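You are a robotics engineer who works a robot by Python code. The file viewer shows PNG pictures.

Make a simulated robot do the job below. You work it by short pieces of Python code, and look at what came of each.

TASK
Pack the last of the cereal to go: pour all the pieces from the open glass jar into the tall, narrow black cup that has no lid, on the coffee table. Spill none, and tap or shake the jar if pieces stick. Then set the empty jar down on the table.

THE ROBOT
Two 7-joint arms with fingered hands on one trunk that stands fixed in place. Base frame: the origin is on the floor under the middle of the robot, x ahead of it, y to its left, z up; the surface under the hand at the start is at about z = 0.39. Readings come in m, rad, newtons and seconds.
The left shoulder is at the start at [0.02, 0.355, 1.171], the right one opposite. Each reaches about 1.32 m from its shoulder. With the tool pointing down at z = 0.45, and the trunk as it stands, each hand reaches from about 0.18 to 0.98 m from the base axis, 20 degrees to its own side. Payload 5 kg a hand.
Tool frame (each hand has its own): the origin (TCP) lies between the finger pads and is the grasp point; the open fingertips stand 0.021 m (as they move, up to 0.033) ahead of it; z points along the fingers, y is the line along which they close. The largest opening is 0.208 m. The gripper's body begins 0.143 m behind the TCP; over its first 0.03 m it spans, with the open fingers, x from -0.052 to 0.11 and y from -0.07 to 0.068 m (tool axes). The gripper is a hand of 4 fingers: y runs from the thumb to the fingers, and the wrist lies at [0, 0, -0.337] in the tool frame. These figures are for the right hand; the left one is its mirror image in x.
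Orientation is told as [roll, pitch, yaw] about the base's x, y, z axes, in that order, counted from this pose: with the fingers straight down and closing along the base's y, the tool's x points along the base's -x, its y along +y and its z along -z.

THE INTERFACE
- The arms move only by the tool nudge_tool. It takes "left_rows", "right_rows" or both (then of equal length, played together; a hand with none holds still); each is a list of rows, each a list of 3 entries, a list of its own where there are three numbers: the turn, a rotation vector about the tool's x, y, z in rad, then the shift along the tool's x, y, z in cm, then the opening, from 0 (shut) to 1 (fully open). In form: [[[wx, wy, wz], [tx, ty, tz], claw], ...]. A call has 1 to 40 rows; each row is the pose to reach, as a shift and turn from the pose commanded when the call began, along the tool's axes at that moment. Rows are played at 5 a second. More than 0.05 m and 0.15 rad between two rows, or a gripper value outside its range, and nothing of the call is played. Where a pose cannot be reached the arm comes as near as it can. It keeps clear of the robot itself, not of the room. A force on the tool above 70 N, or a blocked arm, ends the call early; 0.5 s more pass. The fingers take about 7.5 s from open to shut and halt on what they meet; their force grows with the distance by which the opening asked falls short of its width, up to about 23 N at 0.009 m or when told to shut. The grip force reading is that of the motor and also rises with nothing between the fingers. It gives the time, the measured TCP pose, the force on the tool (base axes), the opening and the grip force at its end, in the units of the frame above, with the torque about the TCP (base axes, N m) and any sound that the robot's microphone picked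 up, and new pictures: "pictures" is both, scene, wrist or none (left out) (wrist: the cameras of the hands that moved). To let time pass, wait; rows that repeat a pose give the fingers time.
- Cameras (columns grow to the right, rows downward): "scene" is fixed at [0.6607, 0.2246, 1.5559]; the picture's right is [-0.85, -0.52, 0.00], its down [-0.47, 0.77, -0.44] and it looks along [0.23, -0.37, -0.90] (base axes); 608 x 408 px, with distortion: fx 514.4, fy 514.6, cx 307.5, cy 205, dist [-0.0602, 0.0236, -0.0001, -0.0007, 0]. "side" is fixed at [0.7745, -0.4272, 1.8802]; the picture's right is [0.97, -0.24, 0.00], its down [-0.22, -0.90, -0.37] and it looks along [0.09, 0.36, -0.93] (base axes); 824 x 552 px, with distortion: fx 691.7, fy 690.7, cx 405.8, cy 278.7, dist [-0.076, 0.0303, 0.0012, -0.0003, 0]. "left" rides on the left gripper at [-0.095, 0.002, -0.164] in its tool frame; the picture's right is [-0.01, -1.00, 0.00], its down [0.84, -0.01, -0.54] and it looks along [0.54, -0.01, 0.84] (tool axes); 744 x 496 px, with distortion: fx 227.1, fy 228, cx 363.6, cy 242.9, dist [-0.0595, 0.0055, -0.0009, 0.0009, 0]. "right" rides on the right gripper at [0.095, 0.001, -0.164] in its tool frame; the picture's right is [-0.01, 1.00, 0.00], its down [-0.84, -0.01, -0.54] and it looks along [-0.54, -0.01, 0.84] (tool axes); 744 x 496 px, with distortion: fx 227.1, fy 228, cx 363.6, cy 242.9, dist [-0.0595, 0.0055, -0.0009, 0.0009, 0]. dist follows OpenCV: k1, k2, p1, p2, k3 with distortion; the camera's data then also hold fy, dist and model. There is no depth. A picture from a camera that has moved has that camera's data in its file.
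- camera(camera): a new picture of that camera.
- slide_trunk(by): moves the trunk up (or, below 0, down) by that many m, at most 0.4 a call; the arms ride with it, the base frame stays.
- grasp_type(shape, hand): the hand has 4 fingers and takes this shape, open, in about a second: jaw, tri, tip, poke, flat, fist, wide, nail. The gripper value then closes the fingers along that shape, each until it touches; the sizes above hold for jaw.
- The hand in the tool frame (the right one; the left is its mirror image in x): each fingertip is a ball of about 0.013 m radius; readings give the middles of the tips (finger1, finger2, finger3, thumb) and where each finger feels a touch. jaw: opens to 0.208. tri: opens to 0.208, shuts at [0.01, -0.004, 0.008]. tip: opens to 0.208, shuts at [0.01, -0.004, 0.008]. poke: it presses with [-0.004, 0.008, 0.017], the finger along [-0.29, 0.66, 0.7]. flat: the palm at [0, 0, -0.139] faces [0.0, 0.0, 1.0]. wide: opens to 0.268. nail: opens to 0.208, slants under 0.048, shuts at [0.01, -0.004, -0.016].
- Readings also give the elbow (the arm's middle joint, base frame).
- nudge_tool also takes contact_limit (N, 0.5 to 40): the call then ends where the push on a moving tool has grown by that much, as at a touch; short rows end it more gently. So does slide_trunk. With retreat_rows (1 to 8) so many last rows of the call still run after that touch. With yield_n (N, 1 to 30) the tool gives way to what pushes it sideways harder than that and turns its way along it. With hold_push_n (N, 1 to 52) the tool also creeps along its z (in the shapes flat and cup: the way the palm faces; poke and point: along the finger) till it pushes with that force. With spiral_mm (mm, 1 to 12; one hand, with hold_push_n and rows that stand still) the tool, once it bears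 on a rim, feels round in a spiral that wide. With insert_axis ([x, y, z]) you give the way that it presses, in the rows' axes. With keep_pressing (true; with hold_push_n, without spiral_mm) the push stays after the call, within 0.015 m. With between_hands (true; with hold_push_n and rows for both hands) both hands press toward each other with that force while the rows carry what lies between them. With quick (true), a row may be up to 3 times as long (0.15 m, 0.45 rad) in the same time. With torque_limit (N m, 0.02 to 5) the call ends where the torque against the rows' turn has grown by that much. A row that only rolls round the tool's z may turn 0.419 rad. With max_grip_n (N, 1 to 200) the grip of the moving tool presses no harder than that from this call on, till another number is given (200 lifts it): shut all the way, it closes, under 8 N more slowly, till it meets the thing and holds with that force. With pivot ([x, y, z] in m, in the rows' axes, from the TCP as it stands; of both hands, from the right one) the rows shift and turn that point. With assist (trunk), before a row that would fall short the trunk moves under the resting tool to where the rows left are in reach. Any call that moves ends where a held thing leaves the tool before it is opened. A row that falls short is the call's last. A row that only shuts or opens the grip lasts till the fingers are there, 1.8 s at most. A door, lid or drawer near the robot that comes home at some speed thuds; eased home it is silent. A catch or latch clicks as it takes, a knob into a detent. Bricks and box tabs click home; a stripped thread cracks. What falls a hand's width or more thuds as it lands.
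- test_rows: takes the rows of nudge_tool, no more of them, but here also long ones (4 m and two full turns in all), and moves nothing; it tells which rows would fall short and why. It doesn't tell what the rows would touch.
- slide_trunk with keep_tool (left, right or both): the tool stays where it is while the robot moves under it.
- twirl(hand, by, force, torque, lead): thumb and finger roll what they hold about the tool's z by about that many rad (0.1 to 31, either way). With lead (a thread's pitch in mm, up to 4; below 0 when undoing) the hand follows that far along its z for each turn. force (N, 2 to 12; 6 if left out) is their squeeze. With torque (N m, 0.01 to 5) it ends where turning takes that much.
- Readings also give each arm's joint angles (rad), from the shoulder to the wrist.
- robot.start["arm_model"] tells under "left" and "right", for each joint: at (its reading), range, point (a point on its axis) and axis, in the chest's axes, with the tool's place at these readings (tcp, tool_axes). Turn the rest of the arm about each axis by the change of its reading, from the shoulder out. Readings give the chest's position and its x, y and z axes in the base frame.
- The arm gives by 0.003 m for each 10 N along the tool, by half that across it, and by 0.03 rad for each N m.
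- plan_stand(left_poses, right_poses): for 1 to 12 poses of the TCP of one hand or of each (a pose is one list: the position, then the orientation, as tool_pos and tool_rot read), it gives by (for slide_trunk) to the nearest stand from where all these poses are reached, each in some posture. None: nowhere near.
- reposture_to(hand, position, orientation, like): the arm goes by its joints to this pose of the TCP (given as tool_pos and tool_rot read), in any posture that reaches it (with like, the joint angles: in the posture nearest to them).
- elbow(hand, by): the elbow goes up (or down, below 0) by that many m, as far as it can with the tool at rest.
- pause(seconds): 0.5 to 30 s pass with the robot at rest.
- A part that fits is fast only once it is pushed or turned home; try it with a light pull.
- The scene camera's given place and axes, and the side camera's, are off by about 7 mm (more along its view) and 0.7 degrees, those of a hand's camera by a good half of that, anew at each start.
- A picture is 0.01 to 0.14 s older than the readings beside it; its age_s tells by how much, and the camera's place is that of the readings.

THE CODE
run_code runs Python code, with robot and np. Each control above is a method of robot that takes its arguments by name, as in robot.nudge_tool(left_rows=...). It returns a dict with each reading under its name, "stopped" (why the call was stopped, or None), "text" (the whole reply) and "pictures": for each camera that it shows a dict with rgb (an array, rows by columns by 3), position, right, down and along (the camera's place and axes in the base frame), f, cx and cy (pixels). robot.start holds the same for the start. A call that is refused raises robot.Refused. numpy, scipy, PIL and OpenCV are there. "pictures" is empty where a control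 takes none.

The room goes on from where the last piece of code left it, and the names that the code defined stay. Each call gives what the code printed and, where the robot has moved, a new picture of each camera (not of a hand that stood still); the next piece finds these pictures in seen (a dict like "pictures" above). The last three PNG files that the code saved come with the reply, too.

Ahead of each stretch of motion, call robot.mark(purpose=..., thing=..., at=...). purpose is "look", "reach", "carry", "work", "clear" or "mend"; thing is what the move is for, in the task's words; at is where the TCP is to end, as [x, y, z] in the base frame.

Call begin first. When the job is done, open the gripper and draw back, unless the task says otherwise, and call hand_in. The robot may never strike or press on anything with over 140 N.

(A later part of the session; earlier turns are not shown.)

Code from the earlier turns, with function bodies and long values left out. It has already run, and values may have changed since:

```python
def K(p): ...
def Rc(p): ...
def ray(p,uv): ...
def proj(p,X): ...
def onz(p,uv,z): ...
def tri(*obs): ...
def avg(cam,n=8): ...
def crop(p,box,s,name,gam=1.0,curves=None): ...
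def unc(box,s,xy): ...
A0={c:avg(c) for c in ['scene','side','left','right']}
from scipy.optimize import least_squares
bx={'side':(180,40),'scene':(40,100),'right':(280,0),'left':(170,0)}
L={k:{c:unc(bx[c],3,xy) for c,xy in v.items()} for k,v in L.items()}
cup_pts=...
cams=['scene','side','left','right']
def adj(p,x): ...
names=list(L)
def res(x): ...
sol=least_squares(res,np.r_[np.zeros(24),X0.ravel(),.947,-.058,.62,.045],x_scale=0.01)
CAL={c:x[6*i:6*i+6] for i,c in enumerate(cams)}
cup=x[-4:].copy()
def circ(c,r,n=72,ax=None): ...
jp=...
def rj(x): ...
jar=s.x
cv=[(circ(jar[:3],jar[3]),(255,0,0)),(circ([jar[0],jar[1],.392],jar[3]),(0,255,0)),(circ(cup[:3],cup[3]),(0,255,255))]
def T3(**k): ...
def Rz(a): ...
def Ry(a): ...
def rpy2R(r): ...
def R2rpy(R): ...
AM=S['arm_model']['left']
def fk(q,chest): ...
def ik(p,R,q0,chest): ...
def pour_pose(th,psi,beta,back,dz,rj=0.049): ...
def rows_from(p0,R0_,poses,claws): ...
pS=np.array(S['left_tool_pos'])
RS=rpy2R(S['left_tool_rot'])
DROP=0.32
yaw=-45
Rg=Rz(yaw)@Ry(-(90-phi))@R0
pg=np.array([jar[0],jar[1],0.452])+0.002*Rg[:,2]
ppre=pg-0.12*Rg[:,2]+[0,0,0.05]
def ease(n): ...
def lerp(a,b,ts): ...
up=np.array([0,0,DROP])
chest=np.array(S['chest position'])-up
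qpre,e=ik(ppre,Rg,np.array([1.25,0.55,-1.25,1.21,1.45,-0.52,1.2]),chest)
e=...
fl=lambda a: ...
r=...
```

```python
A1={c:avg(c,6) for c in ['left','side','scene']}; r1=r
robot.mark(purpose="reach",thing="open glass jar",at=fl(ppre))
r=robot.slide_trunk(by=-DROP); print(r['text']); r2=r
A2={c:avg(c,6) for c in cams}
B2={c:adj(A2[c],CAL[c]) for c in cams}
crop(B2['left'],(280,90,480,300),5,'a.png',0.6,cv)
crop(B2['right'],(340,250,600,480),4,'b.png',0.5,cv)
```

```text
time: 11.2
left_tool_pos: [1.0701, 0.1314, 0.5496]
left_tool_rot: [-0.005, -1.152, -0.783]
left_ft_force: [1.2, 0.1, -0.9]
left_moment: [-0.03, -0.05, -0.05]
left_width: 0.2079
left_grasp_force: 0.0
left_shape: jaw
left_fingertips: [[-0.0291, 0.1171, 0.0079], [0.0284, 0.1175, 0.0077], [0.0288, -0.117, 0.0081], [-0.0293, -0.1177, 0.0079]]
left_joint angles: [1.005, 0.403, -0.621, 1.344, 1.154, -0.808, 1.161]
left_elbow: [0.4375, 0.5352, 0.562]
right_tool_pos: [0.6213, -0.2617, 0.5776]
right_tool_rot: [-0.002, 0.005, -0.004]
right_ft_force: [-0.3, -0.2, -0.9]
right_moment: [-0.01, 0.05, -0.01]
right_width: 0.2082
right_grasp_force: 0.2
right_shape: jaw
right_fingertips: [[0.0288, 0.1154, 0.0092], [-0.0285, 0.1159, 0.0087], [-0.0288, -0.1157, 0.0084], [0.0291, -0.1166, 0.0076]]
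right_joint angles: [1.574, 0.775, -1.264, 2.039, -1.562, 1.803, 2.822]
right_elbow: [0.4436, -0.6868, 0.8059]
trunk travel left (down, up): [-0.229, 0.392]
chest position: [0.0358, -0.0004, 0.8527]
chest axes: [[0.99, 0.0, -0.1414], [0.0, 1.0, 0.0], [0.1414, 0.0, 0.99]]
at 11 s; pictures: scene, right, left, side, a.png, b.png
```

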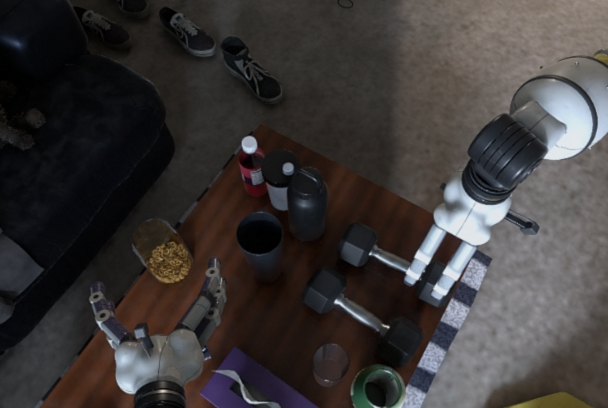

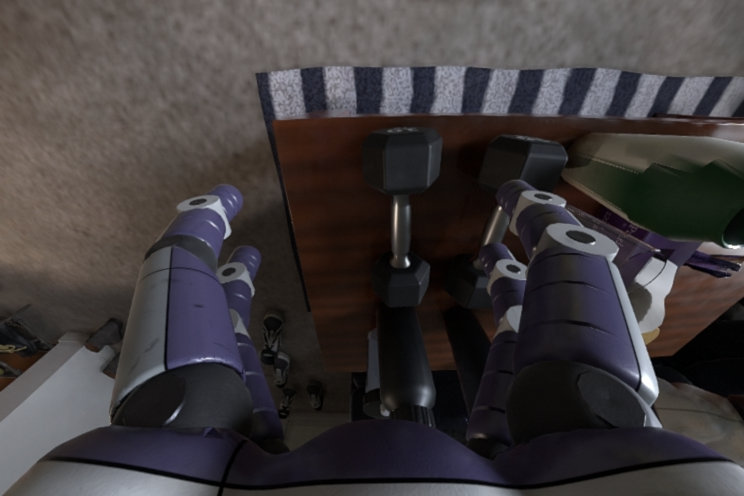

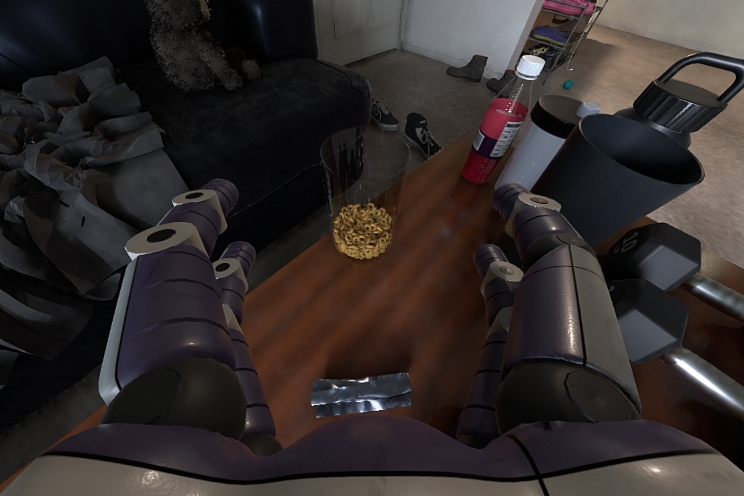

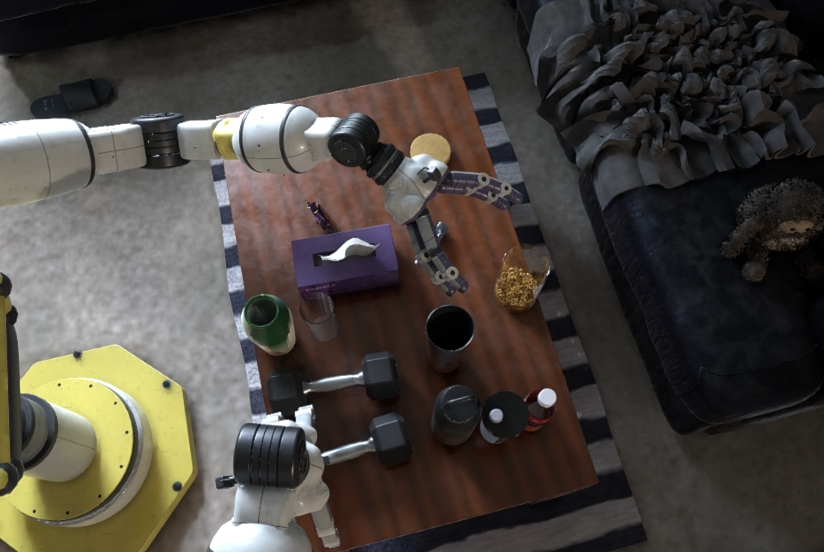

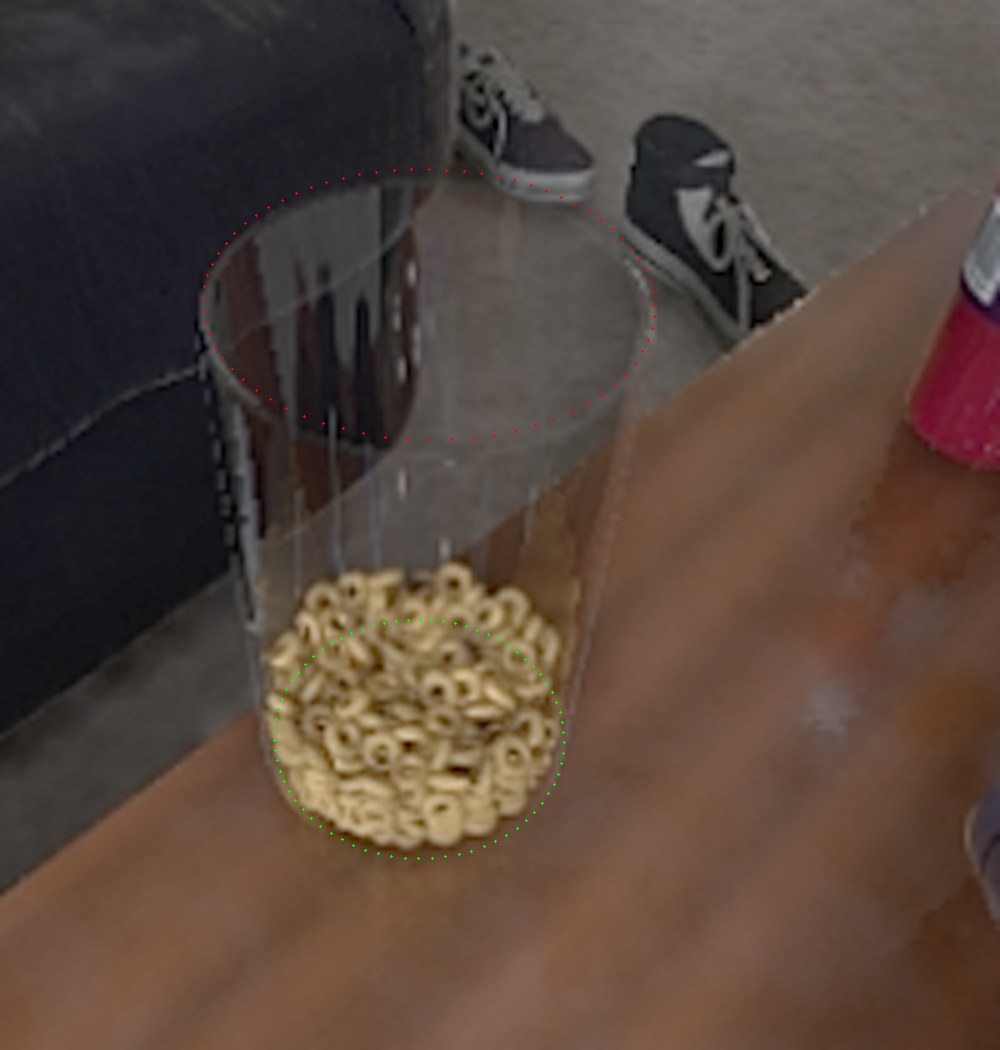

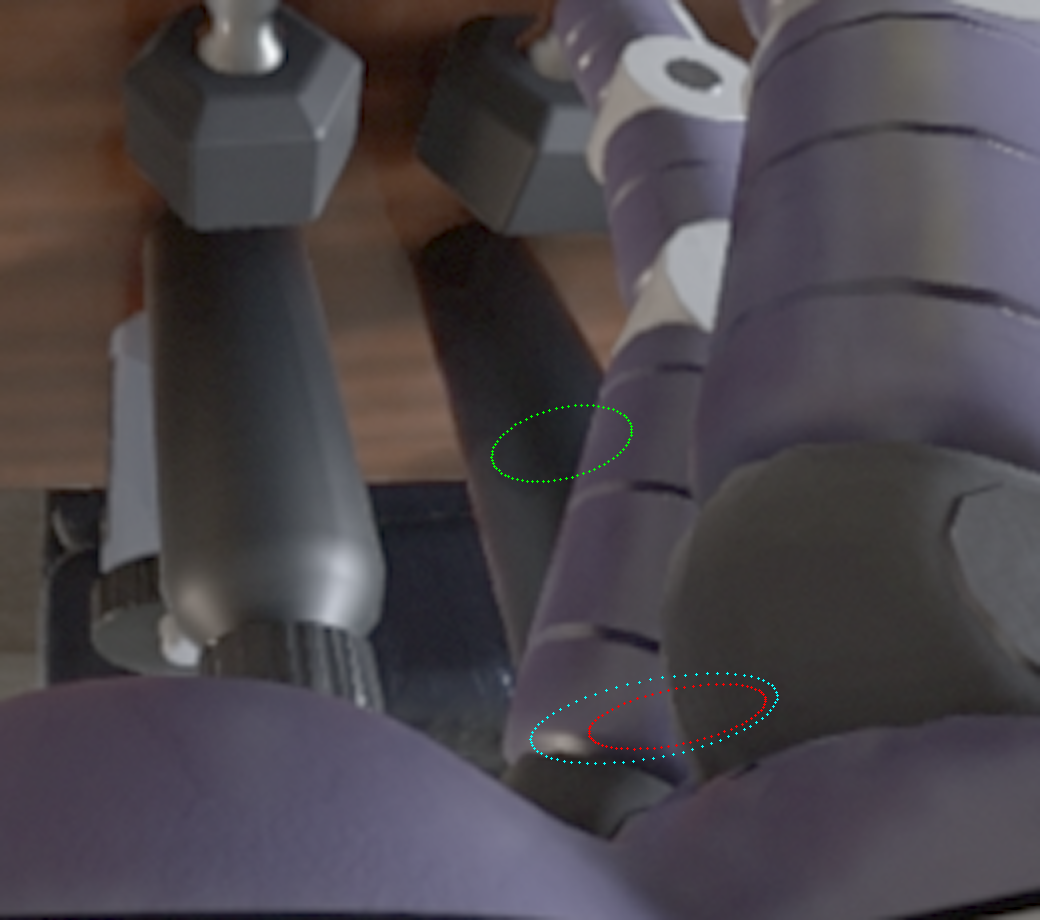

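```python
def fkw(q,rd):
    C=np.array(rd['chest axes']).T; c=np.array(rd['chest position'])
    p,R,pts=fk(q,np.zeros(3)); return C@p+c,C@R,pts@C.T+c
def ikw(p,R,q0,rd):
    C=np.array(rd['chest axes']).T; U,_,Vt=np.linalg.svd(C);C=U@Vt; c=np.array(rd['chest position'])
    return ik(C.T@(p-c),C.T@R,q0,np.zeros(3))
q=np.array(r['left_joint angles']); print(fkw(q,r)[0],fkw(q,r)[2][3])
def segd(a,b,p):
    t=np.clip((p-a)@(b-a)/((b-a)@(b-a)),0,1); return np.linalg.norm(a+t*(b-a)-p)
obs={'fig':np.array([.727,.348,.5]),'tis':np.array([.84,.205,.555]),'vase':np.array([.6,.1,.595]),'box':np.array([.899,.254,.482])}
path=lerp((ppre,Rg),(pg,Rg),[.25,.5,.75,1])+[(pg+[-.01,0,.06],Rg)]
path+=lerp(path[-1],pour_pose(60,-135,-65,0.025,0.03)[:2],np.arange(1,5)/4)
path+=[pour_pose(th,-135,-65,0.012+max(0,th-115)*.0005,0.0)[:2] for th in range(80,141,20)]
for p,R in path:
    q,e=ikw(p,R,q,r);pts=fkw(q,r)[2]; print(q.round(2),pts[3].round(2),pts[5].round(2),{k:round(segd(pts[4],pts[5],v),3) for k,v in obs.items()})
crop(B2['left'],(460,30,744,260),5,'a.png',0.55,cv)
B1={c:adj(A1[c],CAL[c]) for c in A1}
crop(B1['left'],(320,190,520,430),5,'b.png',0.55,cv)
crop(B2['right'],(560,120,744,360),5,'c.png',0.5)
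```

```text
[1.0704 0.1317 0.5517] [0.438  0.5349 0.5626]
[ 1.02  0.35 -0.63  1.25  1.16 -0.77  1.1 ] [0.45 0.51 0.56] [0.87 0.33 0.66] {'fig': np.float64(0.128), 'tis': np.float64(0.168), 'vase': np.float64(0.327), 'box': np.float64(0.198)}
[ 1.03  0.3  -0.64  1.15  1.18 -0.73  1.03] [0.46 0.48 0.56] [0.89 0.31 0.64] {'fig': np.float64(0.104), 'tis': np.float64(0.143), 'vase': np.float64(0.313), 'box': np.float64(0.166)}
[ 1.05  0.24 -0.65  1.03  1.21 -0.69  0.95] [0.47 0.45 0.57] [0.91 0.29 0.61] {'fig': np.float64(0.083), 'tis': np.float64(0.119), 'vase': np.float64(0.298), 'box': np.float64(0.136)}
[ 1.08  0.17 -0.64  0.89  1.26 -0.66  0.84] [0.48 0.42 0.58] [0.93 0.27 0.59] {'fig': np.float64(0.068), 'tis': np.float64(0.099), 'vase': np.float64(0.279), 'box': np.float64(0.107)}
[ 1.1   0.21 -0.65  1.02  1.18 -0.72  1.  ] [0.48 0.44 0.58] [0.92 0.27 0.65] {'fig': np.float64(0.105), 'tis': np.float64(0.125), 'vase': np.float64(0.287), 'box': np.float64(0.163)}
[ 1.13  0.27 -0.73  1.15  1.07 -0.78  0.95] [0.49 0.47 0.6 ] [0.9  0.26 0.7 ] {'fig': np.float64(0.138), 'tis': np.float64(0.15), 'vase': np.float64(0.291), 'box': np.float64(0.207)}
[ 1.17  0.32 -0.81  1.27  0.97 -0.84  0.88] [0.49 0.49 0.62] [0.87 0.24 0.74] {'fig': np.float64(0.172), 'tis': np.float64(0.182), 'vase': np.float64(0.293), 'box': np.float64(0.251)}
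[ 1.22  0.36 -0.88  1.38  0.89 -0.9   0.79] [0.5  0.51 0.64] [0.85 0.22 0.78] {'fig': np.float64(0.206), 'tis': np.float64(0.216), 'vase': np.float64(0.294), 'box': np.float64(0.293)}
[ 1.28  0.39 -0.96  1.48  0.82 -0.97  0.69] [0.5  0.52 0.67] [0.82 0.2  0.82] {'fig': np.float64(0.238), 'tis': np.float64(0.251), 'vase': np.float64(0.296), 'box': np.float64(0.333)}
[ 1.27  0.39 -1.05  1.6   0.48 -1.    0.71] [0.5  0.52 0.66] [0.76 0.15 0.8 ] {'fig': np.float64(0.233), 'tis': np.float64(0.247), 'vase': np.float64(0.243), 'box': np.float64(0.339)}
[ 1.3   0.38 -1.14  1.68  0.19 -1.07  0.67] [0.51 0.51 0.67] [0.72 0.11 0.79] {'fig': np.float64(0.237), 'tis': np.float64(0.259), 'vase': np.float64(0.206), 'box': np.float64(0.355)}
[ 1.31  0.36 -1.26  1.73 -0.09 -1.12  0.61] [0.51 0.5  0.67] [0.68 0.07 0.76] {'fig': np.float64(0.234), 'tis': np.float64(0.263), 'vase': np.float64(0.162), 'box': np.float64(0.359)}
[ 1.33  0.35 -1.38  1.73 -0.37 -1.13  0.54] [0.51 0.49 0.67] [0.66 0.05 0.71] {'fig': np.float64(0.225), 'tis': np.float64(0.255), 'vase': np.float64(0.116), 'box': np.float64(0.352)}
at 11 s; pictures: a.png, b.png, c.png
```

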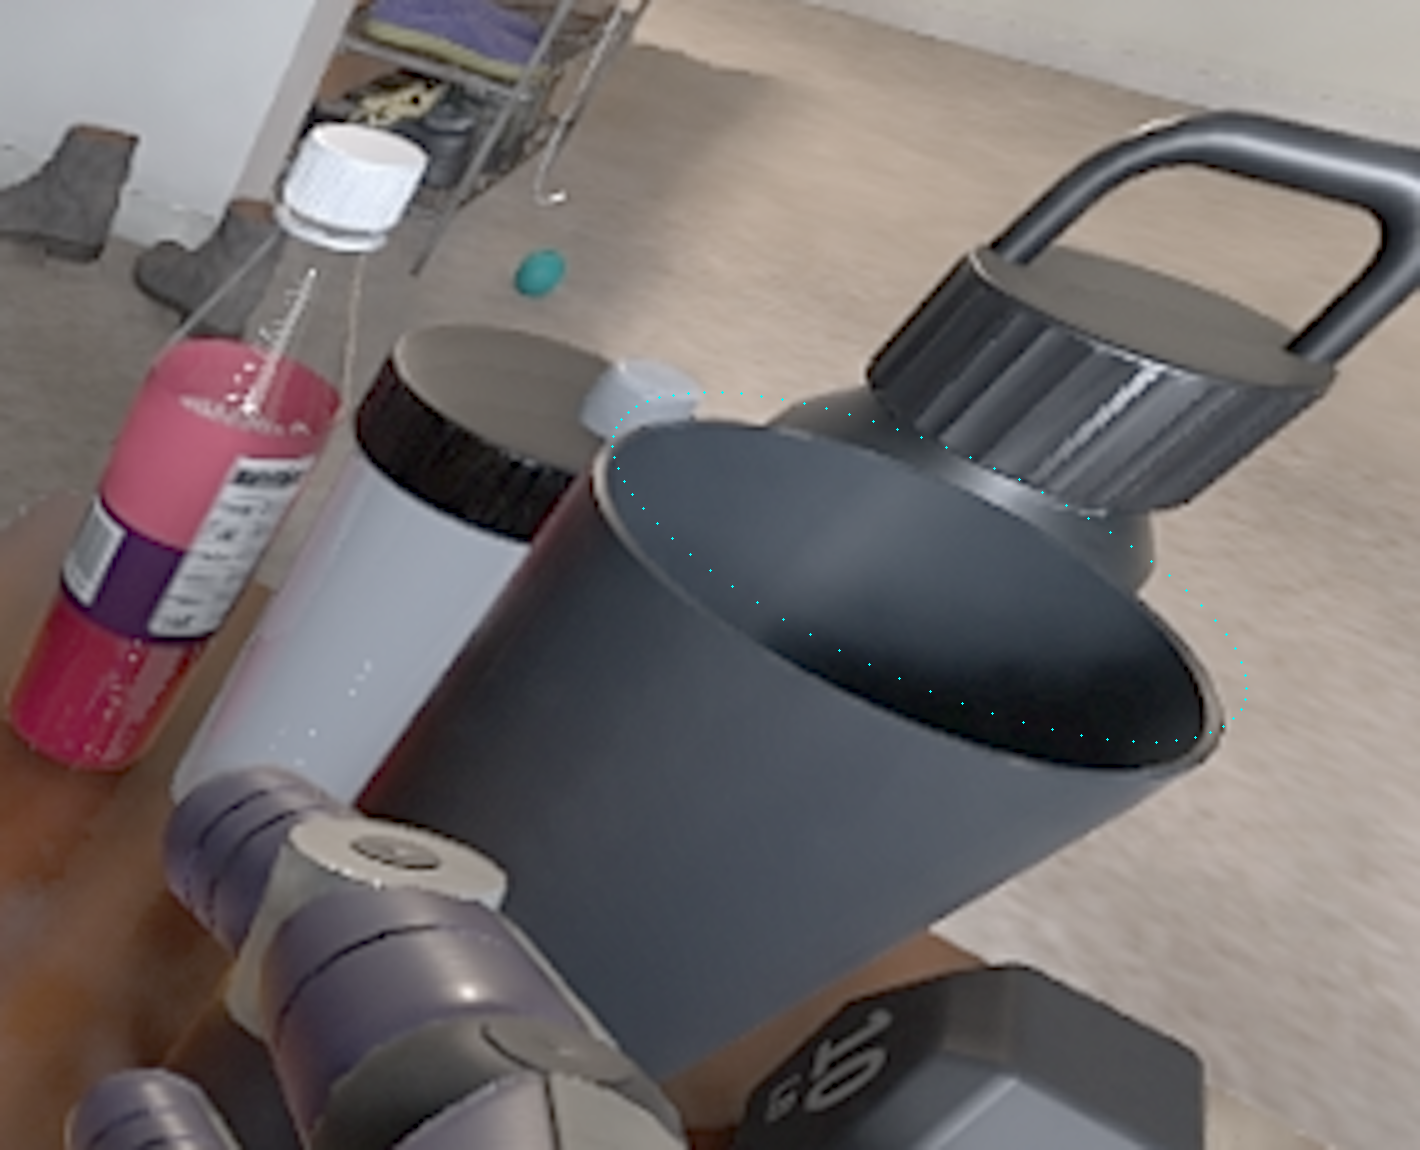

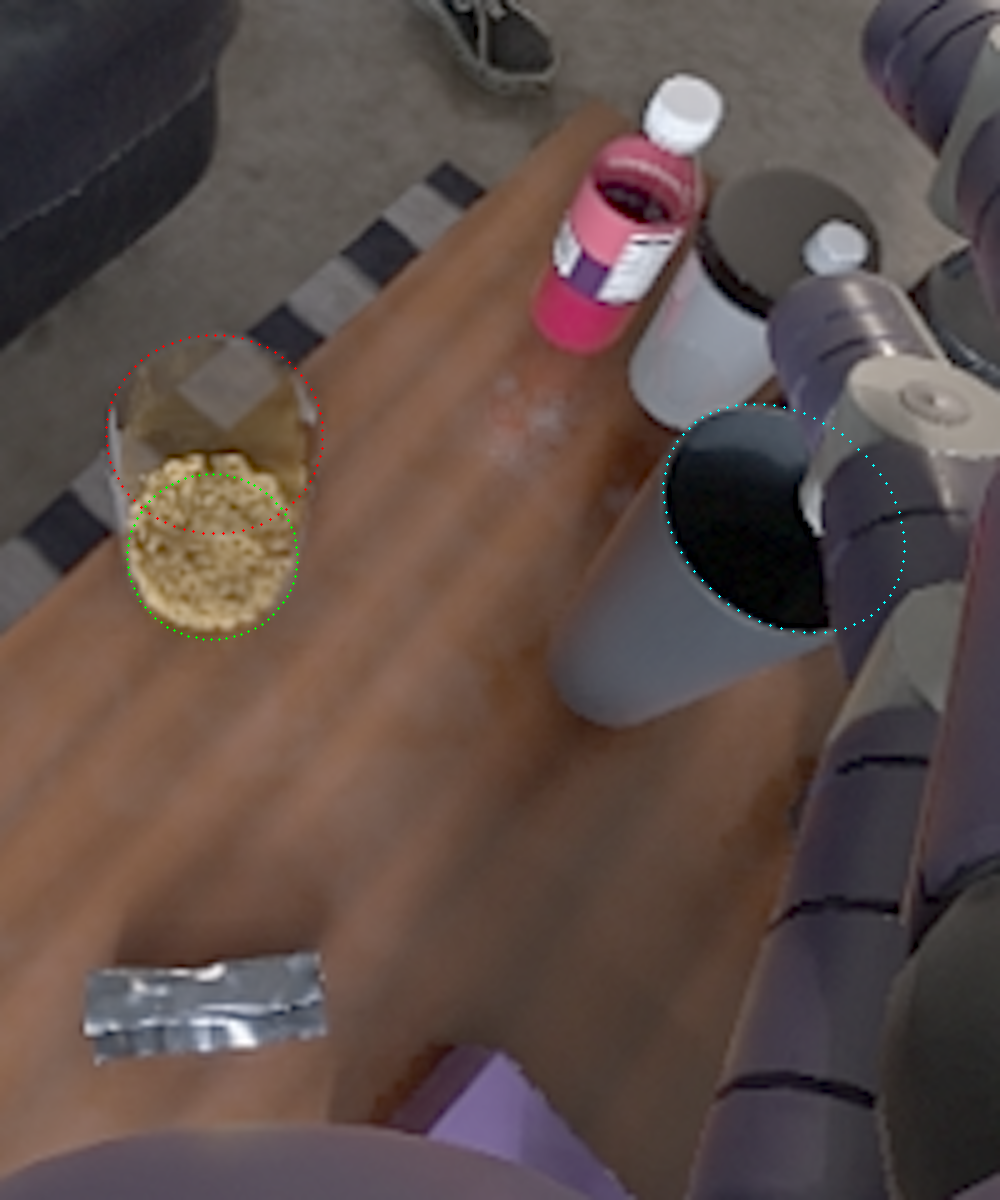

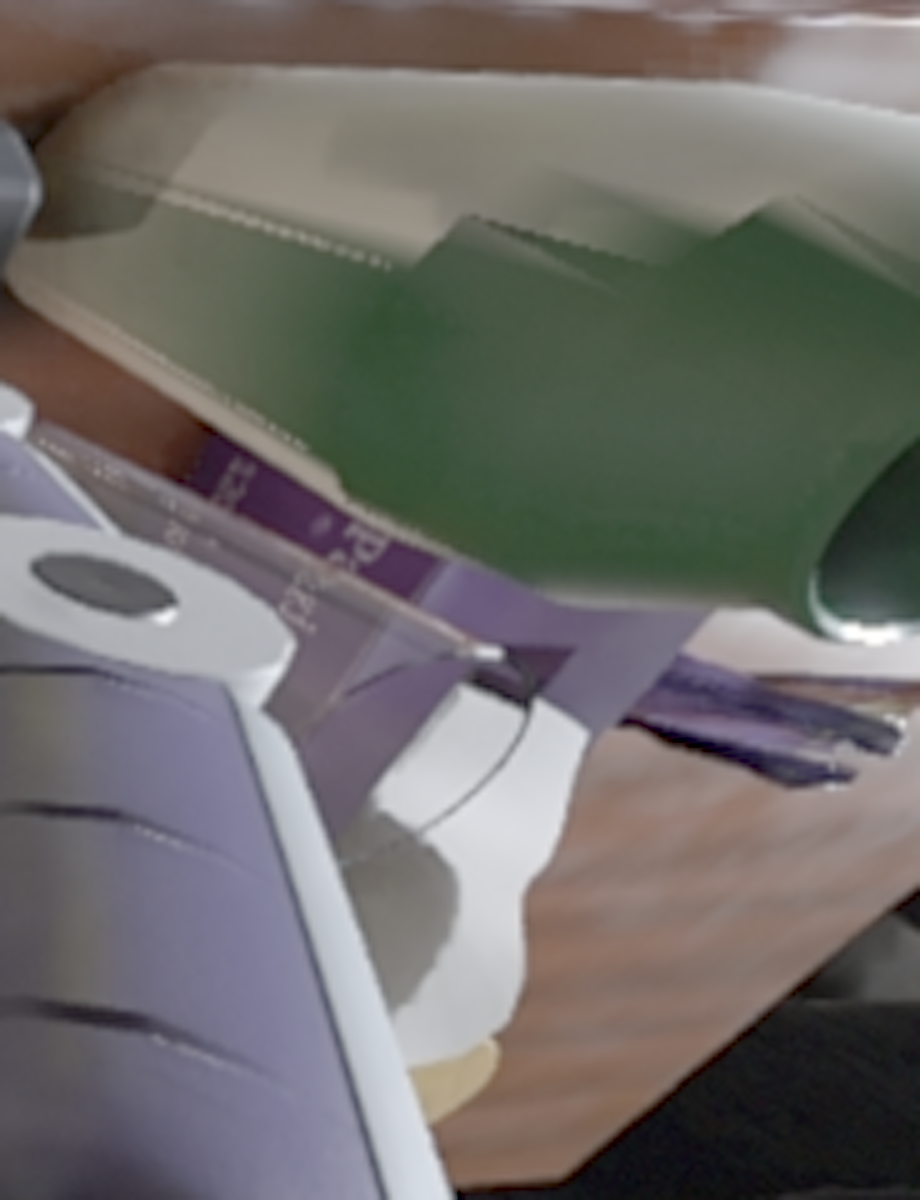

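```python
V={'scene':('scene',A0['scene']),'side':('side',A0['side']),'left':('left',A0['left']),'right':('right',A0['right']),
   'l1':('left',A1['left']),'l2':('left',A2['left']),'r2':('right',A2['right'])}
u1=lambda q:unc((320,190),5,q); u2=lambda q:unc((460,30),5,q); u3=lambda q:unc((280,90),5,q)
L['FR']['l1']=u1((598,95)); L['FR']['l2']=u3((957,183))
L['redcap']['l1']=u1((687,100)); L['redcap']['l2']=u2((370,148)); 
L['shcap']['l1']=u1((839,243))
L['boxFR']['l1']=u1((500,1048)); L['wrap']['l1']=u1((328,1035))
L['NR']['r2']=np.array([273,121.]);L['rugNR']['r2']=np.array([255.5,72.5])
cup_pts['l2']=[u2(q) for q in [(592,470),(620,430),(700,418),(800,432),(1000,503),(1160,607),(1225,715),(1200,762),(1100,773),(900,718),(700,612),(610,520)]]
cup_pts['l1']=[u1(q) for q in [(665,490),(750,405),(700,575),(810,631)]]
jp['l2']=[u3(q) for q in [(200,320),(230,250),(310,195),(410,178),(630,255),(652,320),(230,385),(420,458)]]
vs=list(V)
def res2(x):
    r=[];Q={}
    for i,c in enumerate(cams):
        d=x[6*i:6*i+6]; f=1 if i<2 else 0.55
        r+=list(d[:3]/(np.array([.004,.004,.006])*f))+list(d[3:]/(0.007*f))
    n=24
    for v in vs:
        c,p=V[v]; i=cams.index(c); e=x[n:n+6]; n+=6
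        Q[v]=adj(p,x[6*i:6*i+6]+e); r+=list(e[:3]/.0007)+list(e[3:]/.002)
    X=x[n:n+3*len(names)].reshape(-1,3)
    for k,Xk in zip(names,X):
        for c,uv in L[k].items(): r+=list((proj(Q[c],Xk)[0]-uv)/0.6)
    for (cx,cy,cz,cr),pp,sg in ((x[-4:],cup_pts,.0008),(x[-8:-4],jp,.0012)):
      for c,ps in pp.items():
        for uv in ps:
            w=onz(Q[c],uv,cz); r.append((np.hypot(w[0]-cx,w[1]-cy)-cr)/sg)
    r+=[(X[0,2]-X[1,2])/.001,(X[0,2]-X[2,2])/.001,(X[0,2]-0.39)/.004,(X[12,2]-.005)/.005,(X[13,2]-.005)/.005]
    return np.array(r)
sol2=least_squares(res2,np.r_[sol.x[:24],np.zeros(6*len(vs)),sol.x[24:-4],jar,cup],x_scale=0.01)
x=sol2.x; CAL={c:x[6*i:6*i+6] for i,c in enumerate(cams)}; jar=x[-8:-4].copy();cup=x[-4:].copy()
print(sol2.cost,len(sol2.fun),CAL,'\njar',jar,'cup',cup,'table',x[24+6*len(vs):][:9]); print(np.sqrt(np.diag(np.linalg.inv(sol2.jac.T@sol2.jac)))[-8:])
print('fig',tri((adj(A0['side'],CAL['side']),unc(bx['side'],3,(380,484))),(adj(A0['right'],CAL['right']),unc(bx['right'],3,(937,567)))))
robot.mark(purpose="reach",thing="open glass jar",at=fl(ppre))
r=robot.elbow(hand='left',by=0.22); print(r['text'])
```

```text
60.04579735231054 242 {'scene': array([-0.001 ,  0.0026, -0.0008,  0.004 ,  0.0045,  0.0025]), 'side': array([-0.0014,  0.0012, -0.0001, -0.0021,  0.0005,  0.002 ]), 'left': array([-0.0018, -0.0011, -0.0018,  0.0052,  0.0017, -0.0029]), 'right': array([-0.0017, -0.0006,  0.002 ,  0.0007,  0.0003,  0.0018])} 
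jar [1.1468 0.0573 0.5575 0.049 ] cup [ 0.9496 -0.0546  0.6147  0.0463] table [ 1.1965 -0.3914  0.3907  0.5485 -0.3902  0.3909  0.5399  0.7064  0.3908]
[0.0016 0.0018 0.0018 0.0003 0.0012 0.0016 0.0015 0.0002]
fig (array([0.7266, 0.3466, 0.4964]), [0.0019, 0.0019])
time: 13.6
left_tool_pos: [1.07, 0.1316, 0.5492]
left_tool_rot: [-0.005, -1.154, -0.783]
left_ft_force: [0.3, -0.3, -0.4]
left_moment: [-0.01, 0.04, 0.03]
left_width: 0.2079
left_grasp_force: 0.0
left_shape: jaw
left_fingertips: [[-0.0291, 0.1171, 0.0079], [0.0284, 0.1175, 0.0077], [0.0288, -0.117, 0.0081], [-0.0293, -0.1177, 0.0079]]
left_joint angles: [1.543, 0.635, -1.618, 1.347, 1.703, -0.251, 1.319]
left_elbow: [0.4766, 0.6299, 0.7749]
right_tool_pos: [0.6208, -0.2628, 0.5776]
right_tool_rot: [-0.002, 0.006, -0.004]
right_ft_force: [0.2, 0.3, 0.3]
right_moment: [0.01, -0.01, 0.02]
right_width: 0.2082
right_grasp_force: 0.0
right_shape: jaw
right_fingertips: [[0.0288, 0.1154, 0.0092], [-0.0285, 0.1159, 0.0087], [-0.0288, -0.1157, 0.0084], [0.0291, -0.1166, 0.0076]]
right_joint angles: [1.574, 0.773, -1.264, 2.039, -1.562, 1.805, 2.822]
right_elbow: [0.4429, -0.6839, 0.8067]
trunk travel left (down, up): [-0.229, 0.392]
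chest position: [0.0373, -0.0003, 0.8496]
chest axes: [[0.9899, 0.0001, -0.142], [-0.0001, 1.0, 0.0], [0.142, 0.0, 0.9899]]
at 14 s; pictures: scene, side
```

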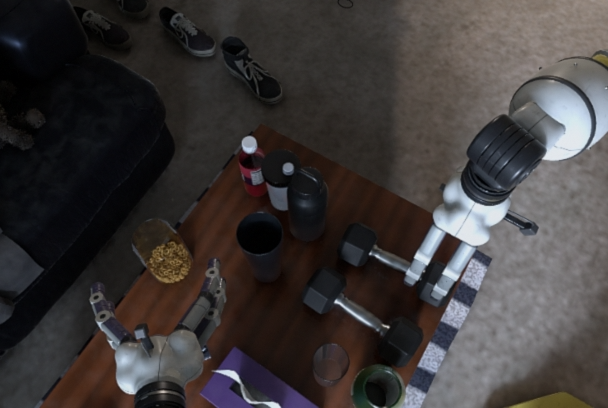

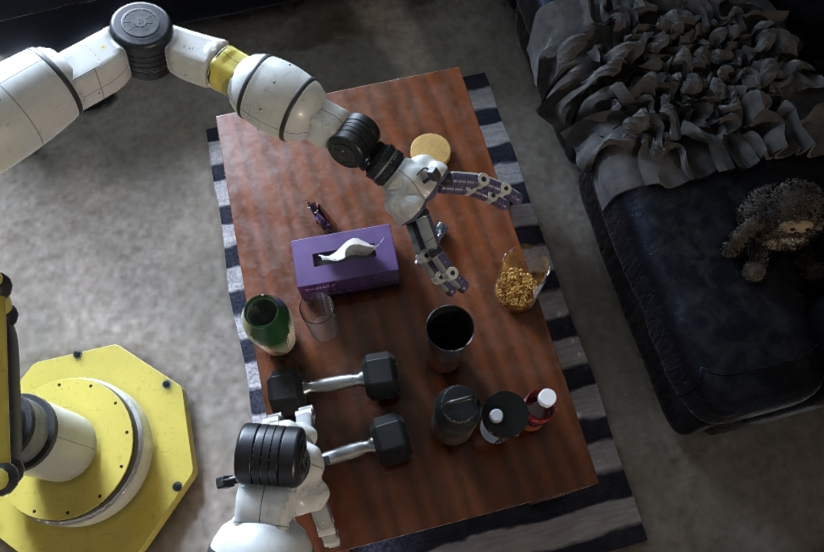

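```python
def cur(rd): return np.array(rd['left_tool_pos']),rpy2R(rd['left_tool_rot'])
def show(rd):
    print('\n'.join(l for l in rd['text'].split('\n') if not l.startswith(('right','chest axes','trunk'))))
pg=np.array([jar[0],jar[1],0.452])+0.002*Rg[:,2]
ts=ease(15); path=lerp(cur(r),(pg,Rg),ts)
q=np.array(r['left_joint angles'])
for p,R in path:
    q,e=ikw(p,R,q,r);pts=fkw(q,r)[2]
d={k:round(float(segd(pts[4],pts[5],v)),3) for k,v in obs.items()};print(q.round(2),pts[3],d)
assert d['fig']>0.115
rows=rows_from(*cur(r),path,np.linspace(0.975,0.63,15))
print(robot.test_rows(left_rows=rows)['text'])
robot.mark(purpose="reach",thing="open glass jar",at=fl(pg))
r=robot.nudge_tool(left_rows=rows); show(r)
A3=avg('left',6); r3=r; B3=adj(A3,CAL['left'])
cv=[(circ(jar[:3],jar[3]),(255,0,0)),(circ([jar[0],jar[1],.391],jar[3]),(0,255,0)),(circ(cup[:3],cup[3]),(0,255,255))]
crop(B3,(180,0,560,330),3,'a.png',0.6,cv)
```

```text
[ 1.34  0.33 -1.36  0.9   1.91 -0.34  0.84] [0.5186 0.4882 0.6725] {'fig': 0.128, 'tis': 0.113, 'vase': 0.323, 'box': 0.113}
every row is in reach
left fingertips at the last pose, as now bent (base frame): [[1.244, 0.126, 0.475], [1.228, 0.143, 0.422], [1.063, -0.023, 0.422], [1.079, -0.039, 0.475]]
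time: 17.1
left_tool_pos: [1.1482, 0.0574, 0.4517]
left_tool_rot: [-0.004, -1.15, -0.781]
left_ft_force: [-0.4, 0.5, 0.1]
left_moment: [0.0, 0.02, 0.0]
left_width: 0.1331
left_grasp_force: 1.5
left_shape: jaw
left_fingertips: [[-0.0296, 0.0769, 0.0079], [0.0289, 0.0784, 0.0077], [0.0292, -0.0783, 0.0079], [-0.0289, -0.0809, 0.0092]]
left_joint angles: [1.333, 0.33, -1.347, 0.892, 1.908, -0.354, 0.827]
left_elbow: [0.5185, 0.4864, 0.6738]
left joints allow a turn about the tool's z of: [3.84, -2.618]
chest position: [0.0373, -0.0003, 0.8498]
at 17 s; pictures: scene, left, side, a.png
```

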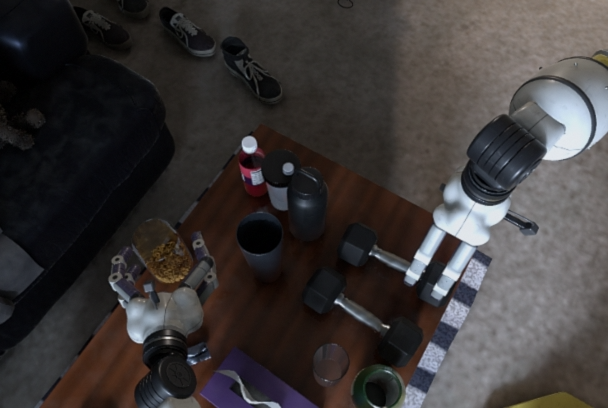

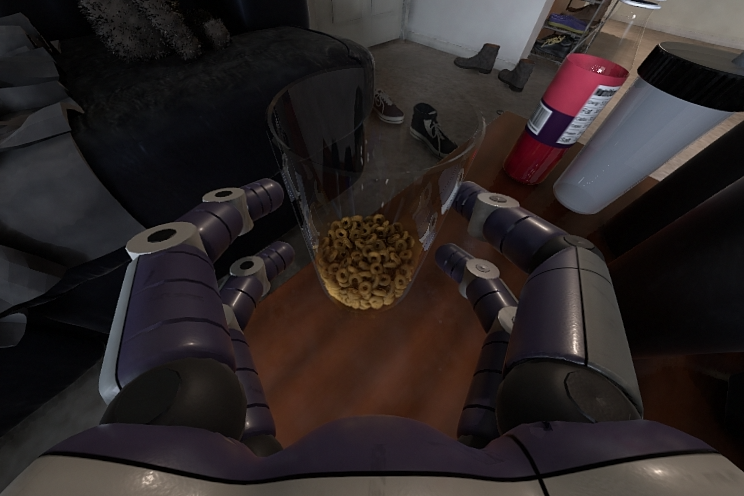

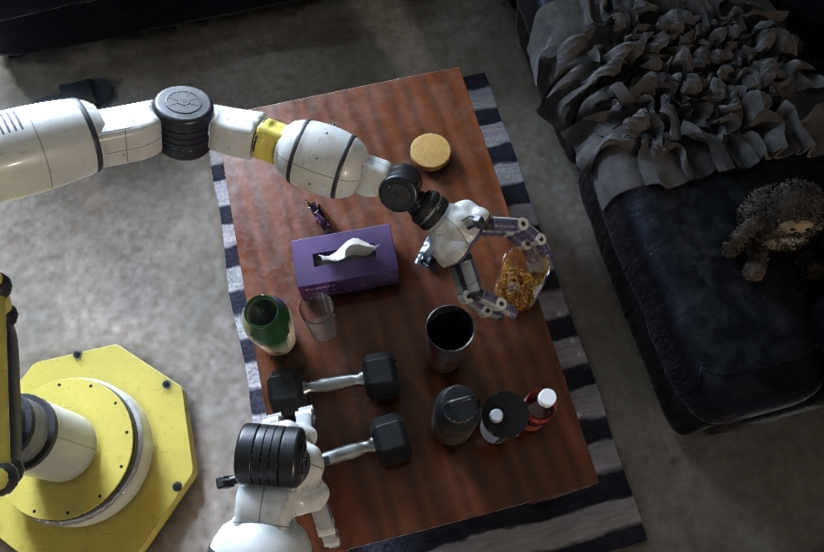

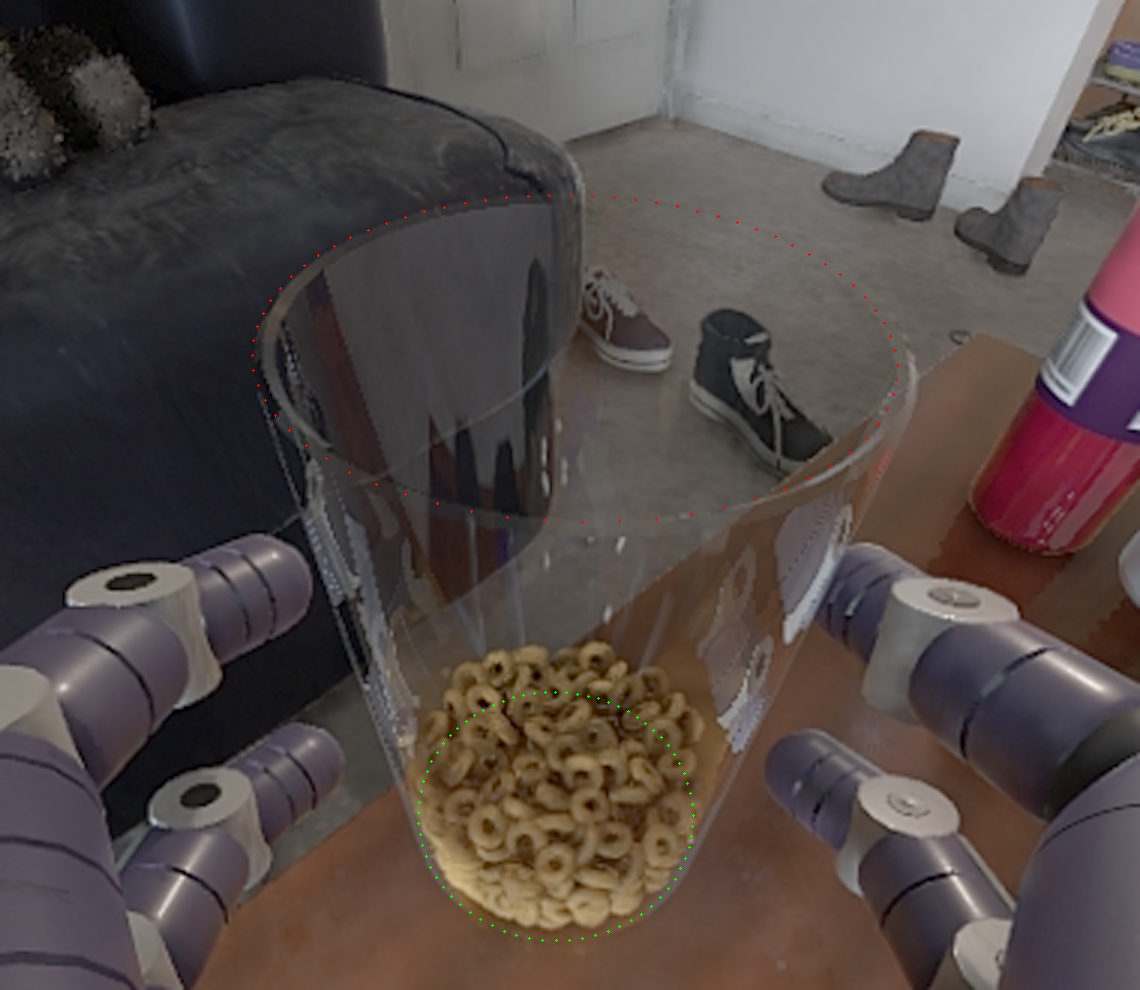

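```python
u4=lambda q:unc((180,0),3,q)
jp3=[u4(q) for q in [(259,360),(280,292),(340,245),(430,209),(520,199),(917,370),(905,342),(880,440),(820,483),(380,487),(300,440),(500,522)]]
s=least_squares(lambda x:[np.hypot(*(onz(B3,uv,x[2])[:2]-x[:2]))-0.049 for uv in jp3],jar[:3]);print(s.x,s.fun)
s2=least_squares(lambda x:[np.hypot(*(onz(B3,uv,.5575)[:2]-x[:2]))-x[2] for uv in jp3],[*jar[:2],.049]);print(s2.x)
p,R=cur(r)
print('jar axis in tool',R.T@(np.array([*s2.x[:2],p[2]])-p))
tips=np.array(r['left_fingertips'])@R.T+p
print((tips-[*s2.x[:2],0])@Rz(yaw))
print((proj(B3,tips)-[180,0]+.5)*3)
```

```text
[1.1445 0.0576 0.5581] [-0.0004  0.0003  0.0002  0.0009 -0.0012  0.0008 -0.     -0.0004 -0.0004
 -0.0001  0.      0.0002]
[1.1453 0.0568 0.0495]
jar axis in tool [ 0.0006 -0.0025 -0.0014]
[[ 0.0208  0.0794  0.4754]
 [-0.0033  0.0808  0.422 ]
 [-0.0031 -0.0759  0.4219]
 [ 0.0218 -0.0784  0.4745]]
[[274.7318 591.4399]
 [307.7675 767.0191]
 [799.4846 771.0472]
 [850.3254 597.5434]]
at 17 s; pictures: none, as the robot has not moved
```

```python
jar[:2]=s2.x[:2]; RJAR=0.0493
p,R=cur(r)
pg=p+Rz(yaw)@np.array([-0.004,-0.002,0])
path=lerp((p,R),(pg,R),[.4,.8,1,1,1,1,1,1,1,1])
robot.mark(purpose="reach",thing="open glass jar",at=fl(pg))
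r=robot.nudge_tool(left_rows=rows_from(p,R,path,[.605,.58,.555,.53,.505,.48,.455,.43,.40,0.0])); show(r)
A4=avg('left',6); r4=r; B4=adj(A4,CAL['left'])
cv=[(circ(jar[:3],RJAR),(255,0,0)),(circ([jar[0],jar[1],.391],RJAR),(0,255,0)),(circ(cup[:3],cup[3]),(0,255,255))]
crop(B4,(180,0,560,330),3,'a.png',0.6,cv)
```

```text
time: 20.4
left_tool_pos: [1.1435, 0.058, 0.4514]
left_tool_rot: [-0.002, -1.147, -0.782]
left_ft_force: [1.1, -0.9, 0.5]
left_mean force: [0.26, -0.18, -0.01]
left_moment: [-0.01, 0.05, 0.0]
left_width: 0.0892
left_grasp_force: 23.1
left_shape: jaw
left_fingertips: [[-0.0286, 0.0565, 0.0079], [0.0294, 0.0583, 0.008], [0.0291, -0.0588, 0.0084], [-0.0291, -0.0568, 0.0082]]
left_touch: [[-0.0274, 0.0464, 0.0051], [0.0292, 0.0487, 0.0093], [0.0301, -0.0484, 0.0087], [-0.0293, -0.0475, 0.0064]]
left_joint angles: [1.339, 0.342, -1.368, 0.916, 1.892, -0.339, 0.862]
left_elbow: [0.5172, 0.49, 0.6764]
left joints allow a turn about the tool's z of: [3.84, -2.618]
chest position: [0.0373, -0.0003, 0.8498]
at 20 s; pictures: scene, left, side, a.png
```

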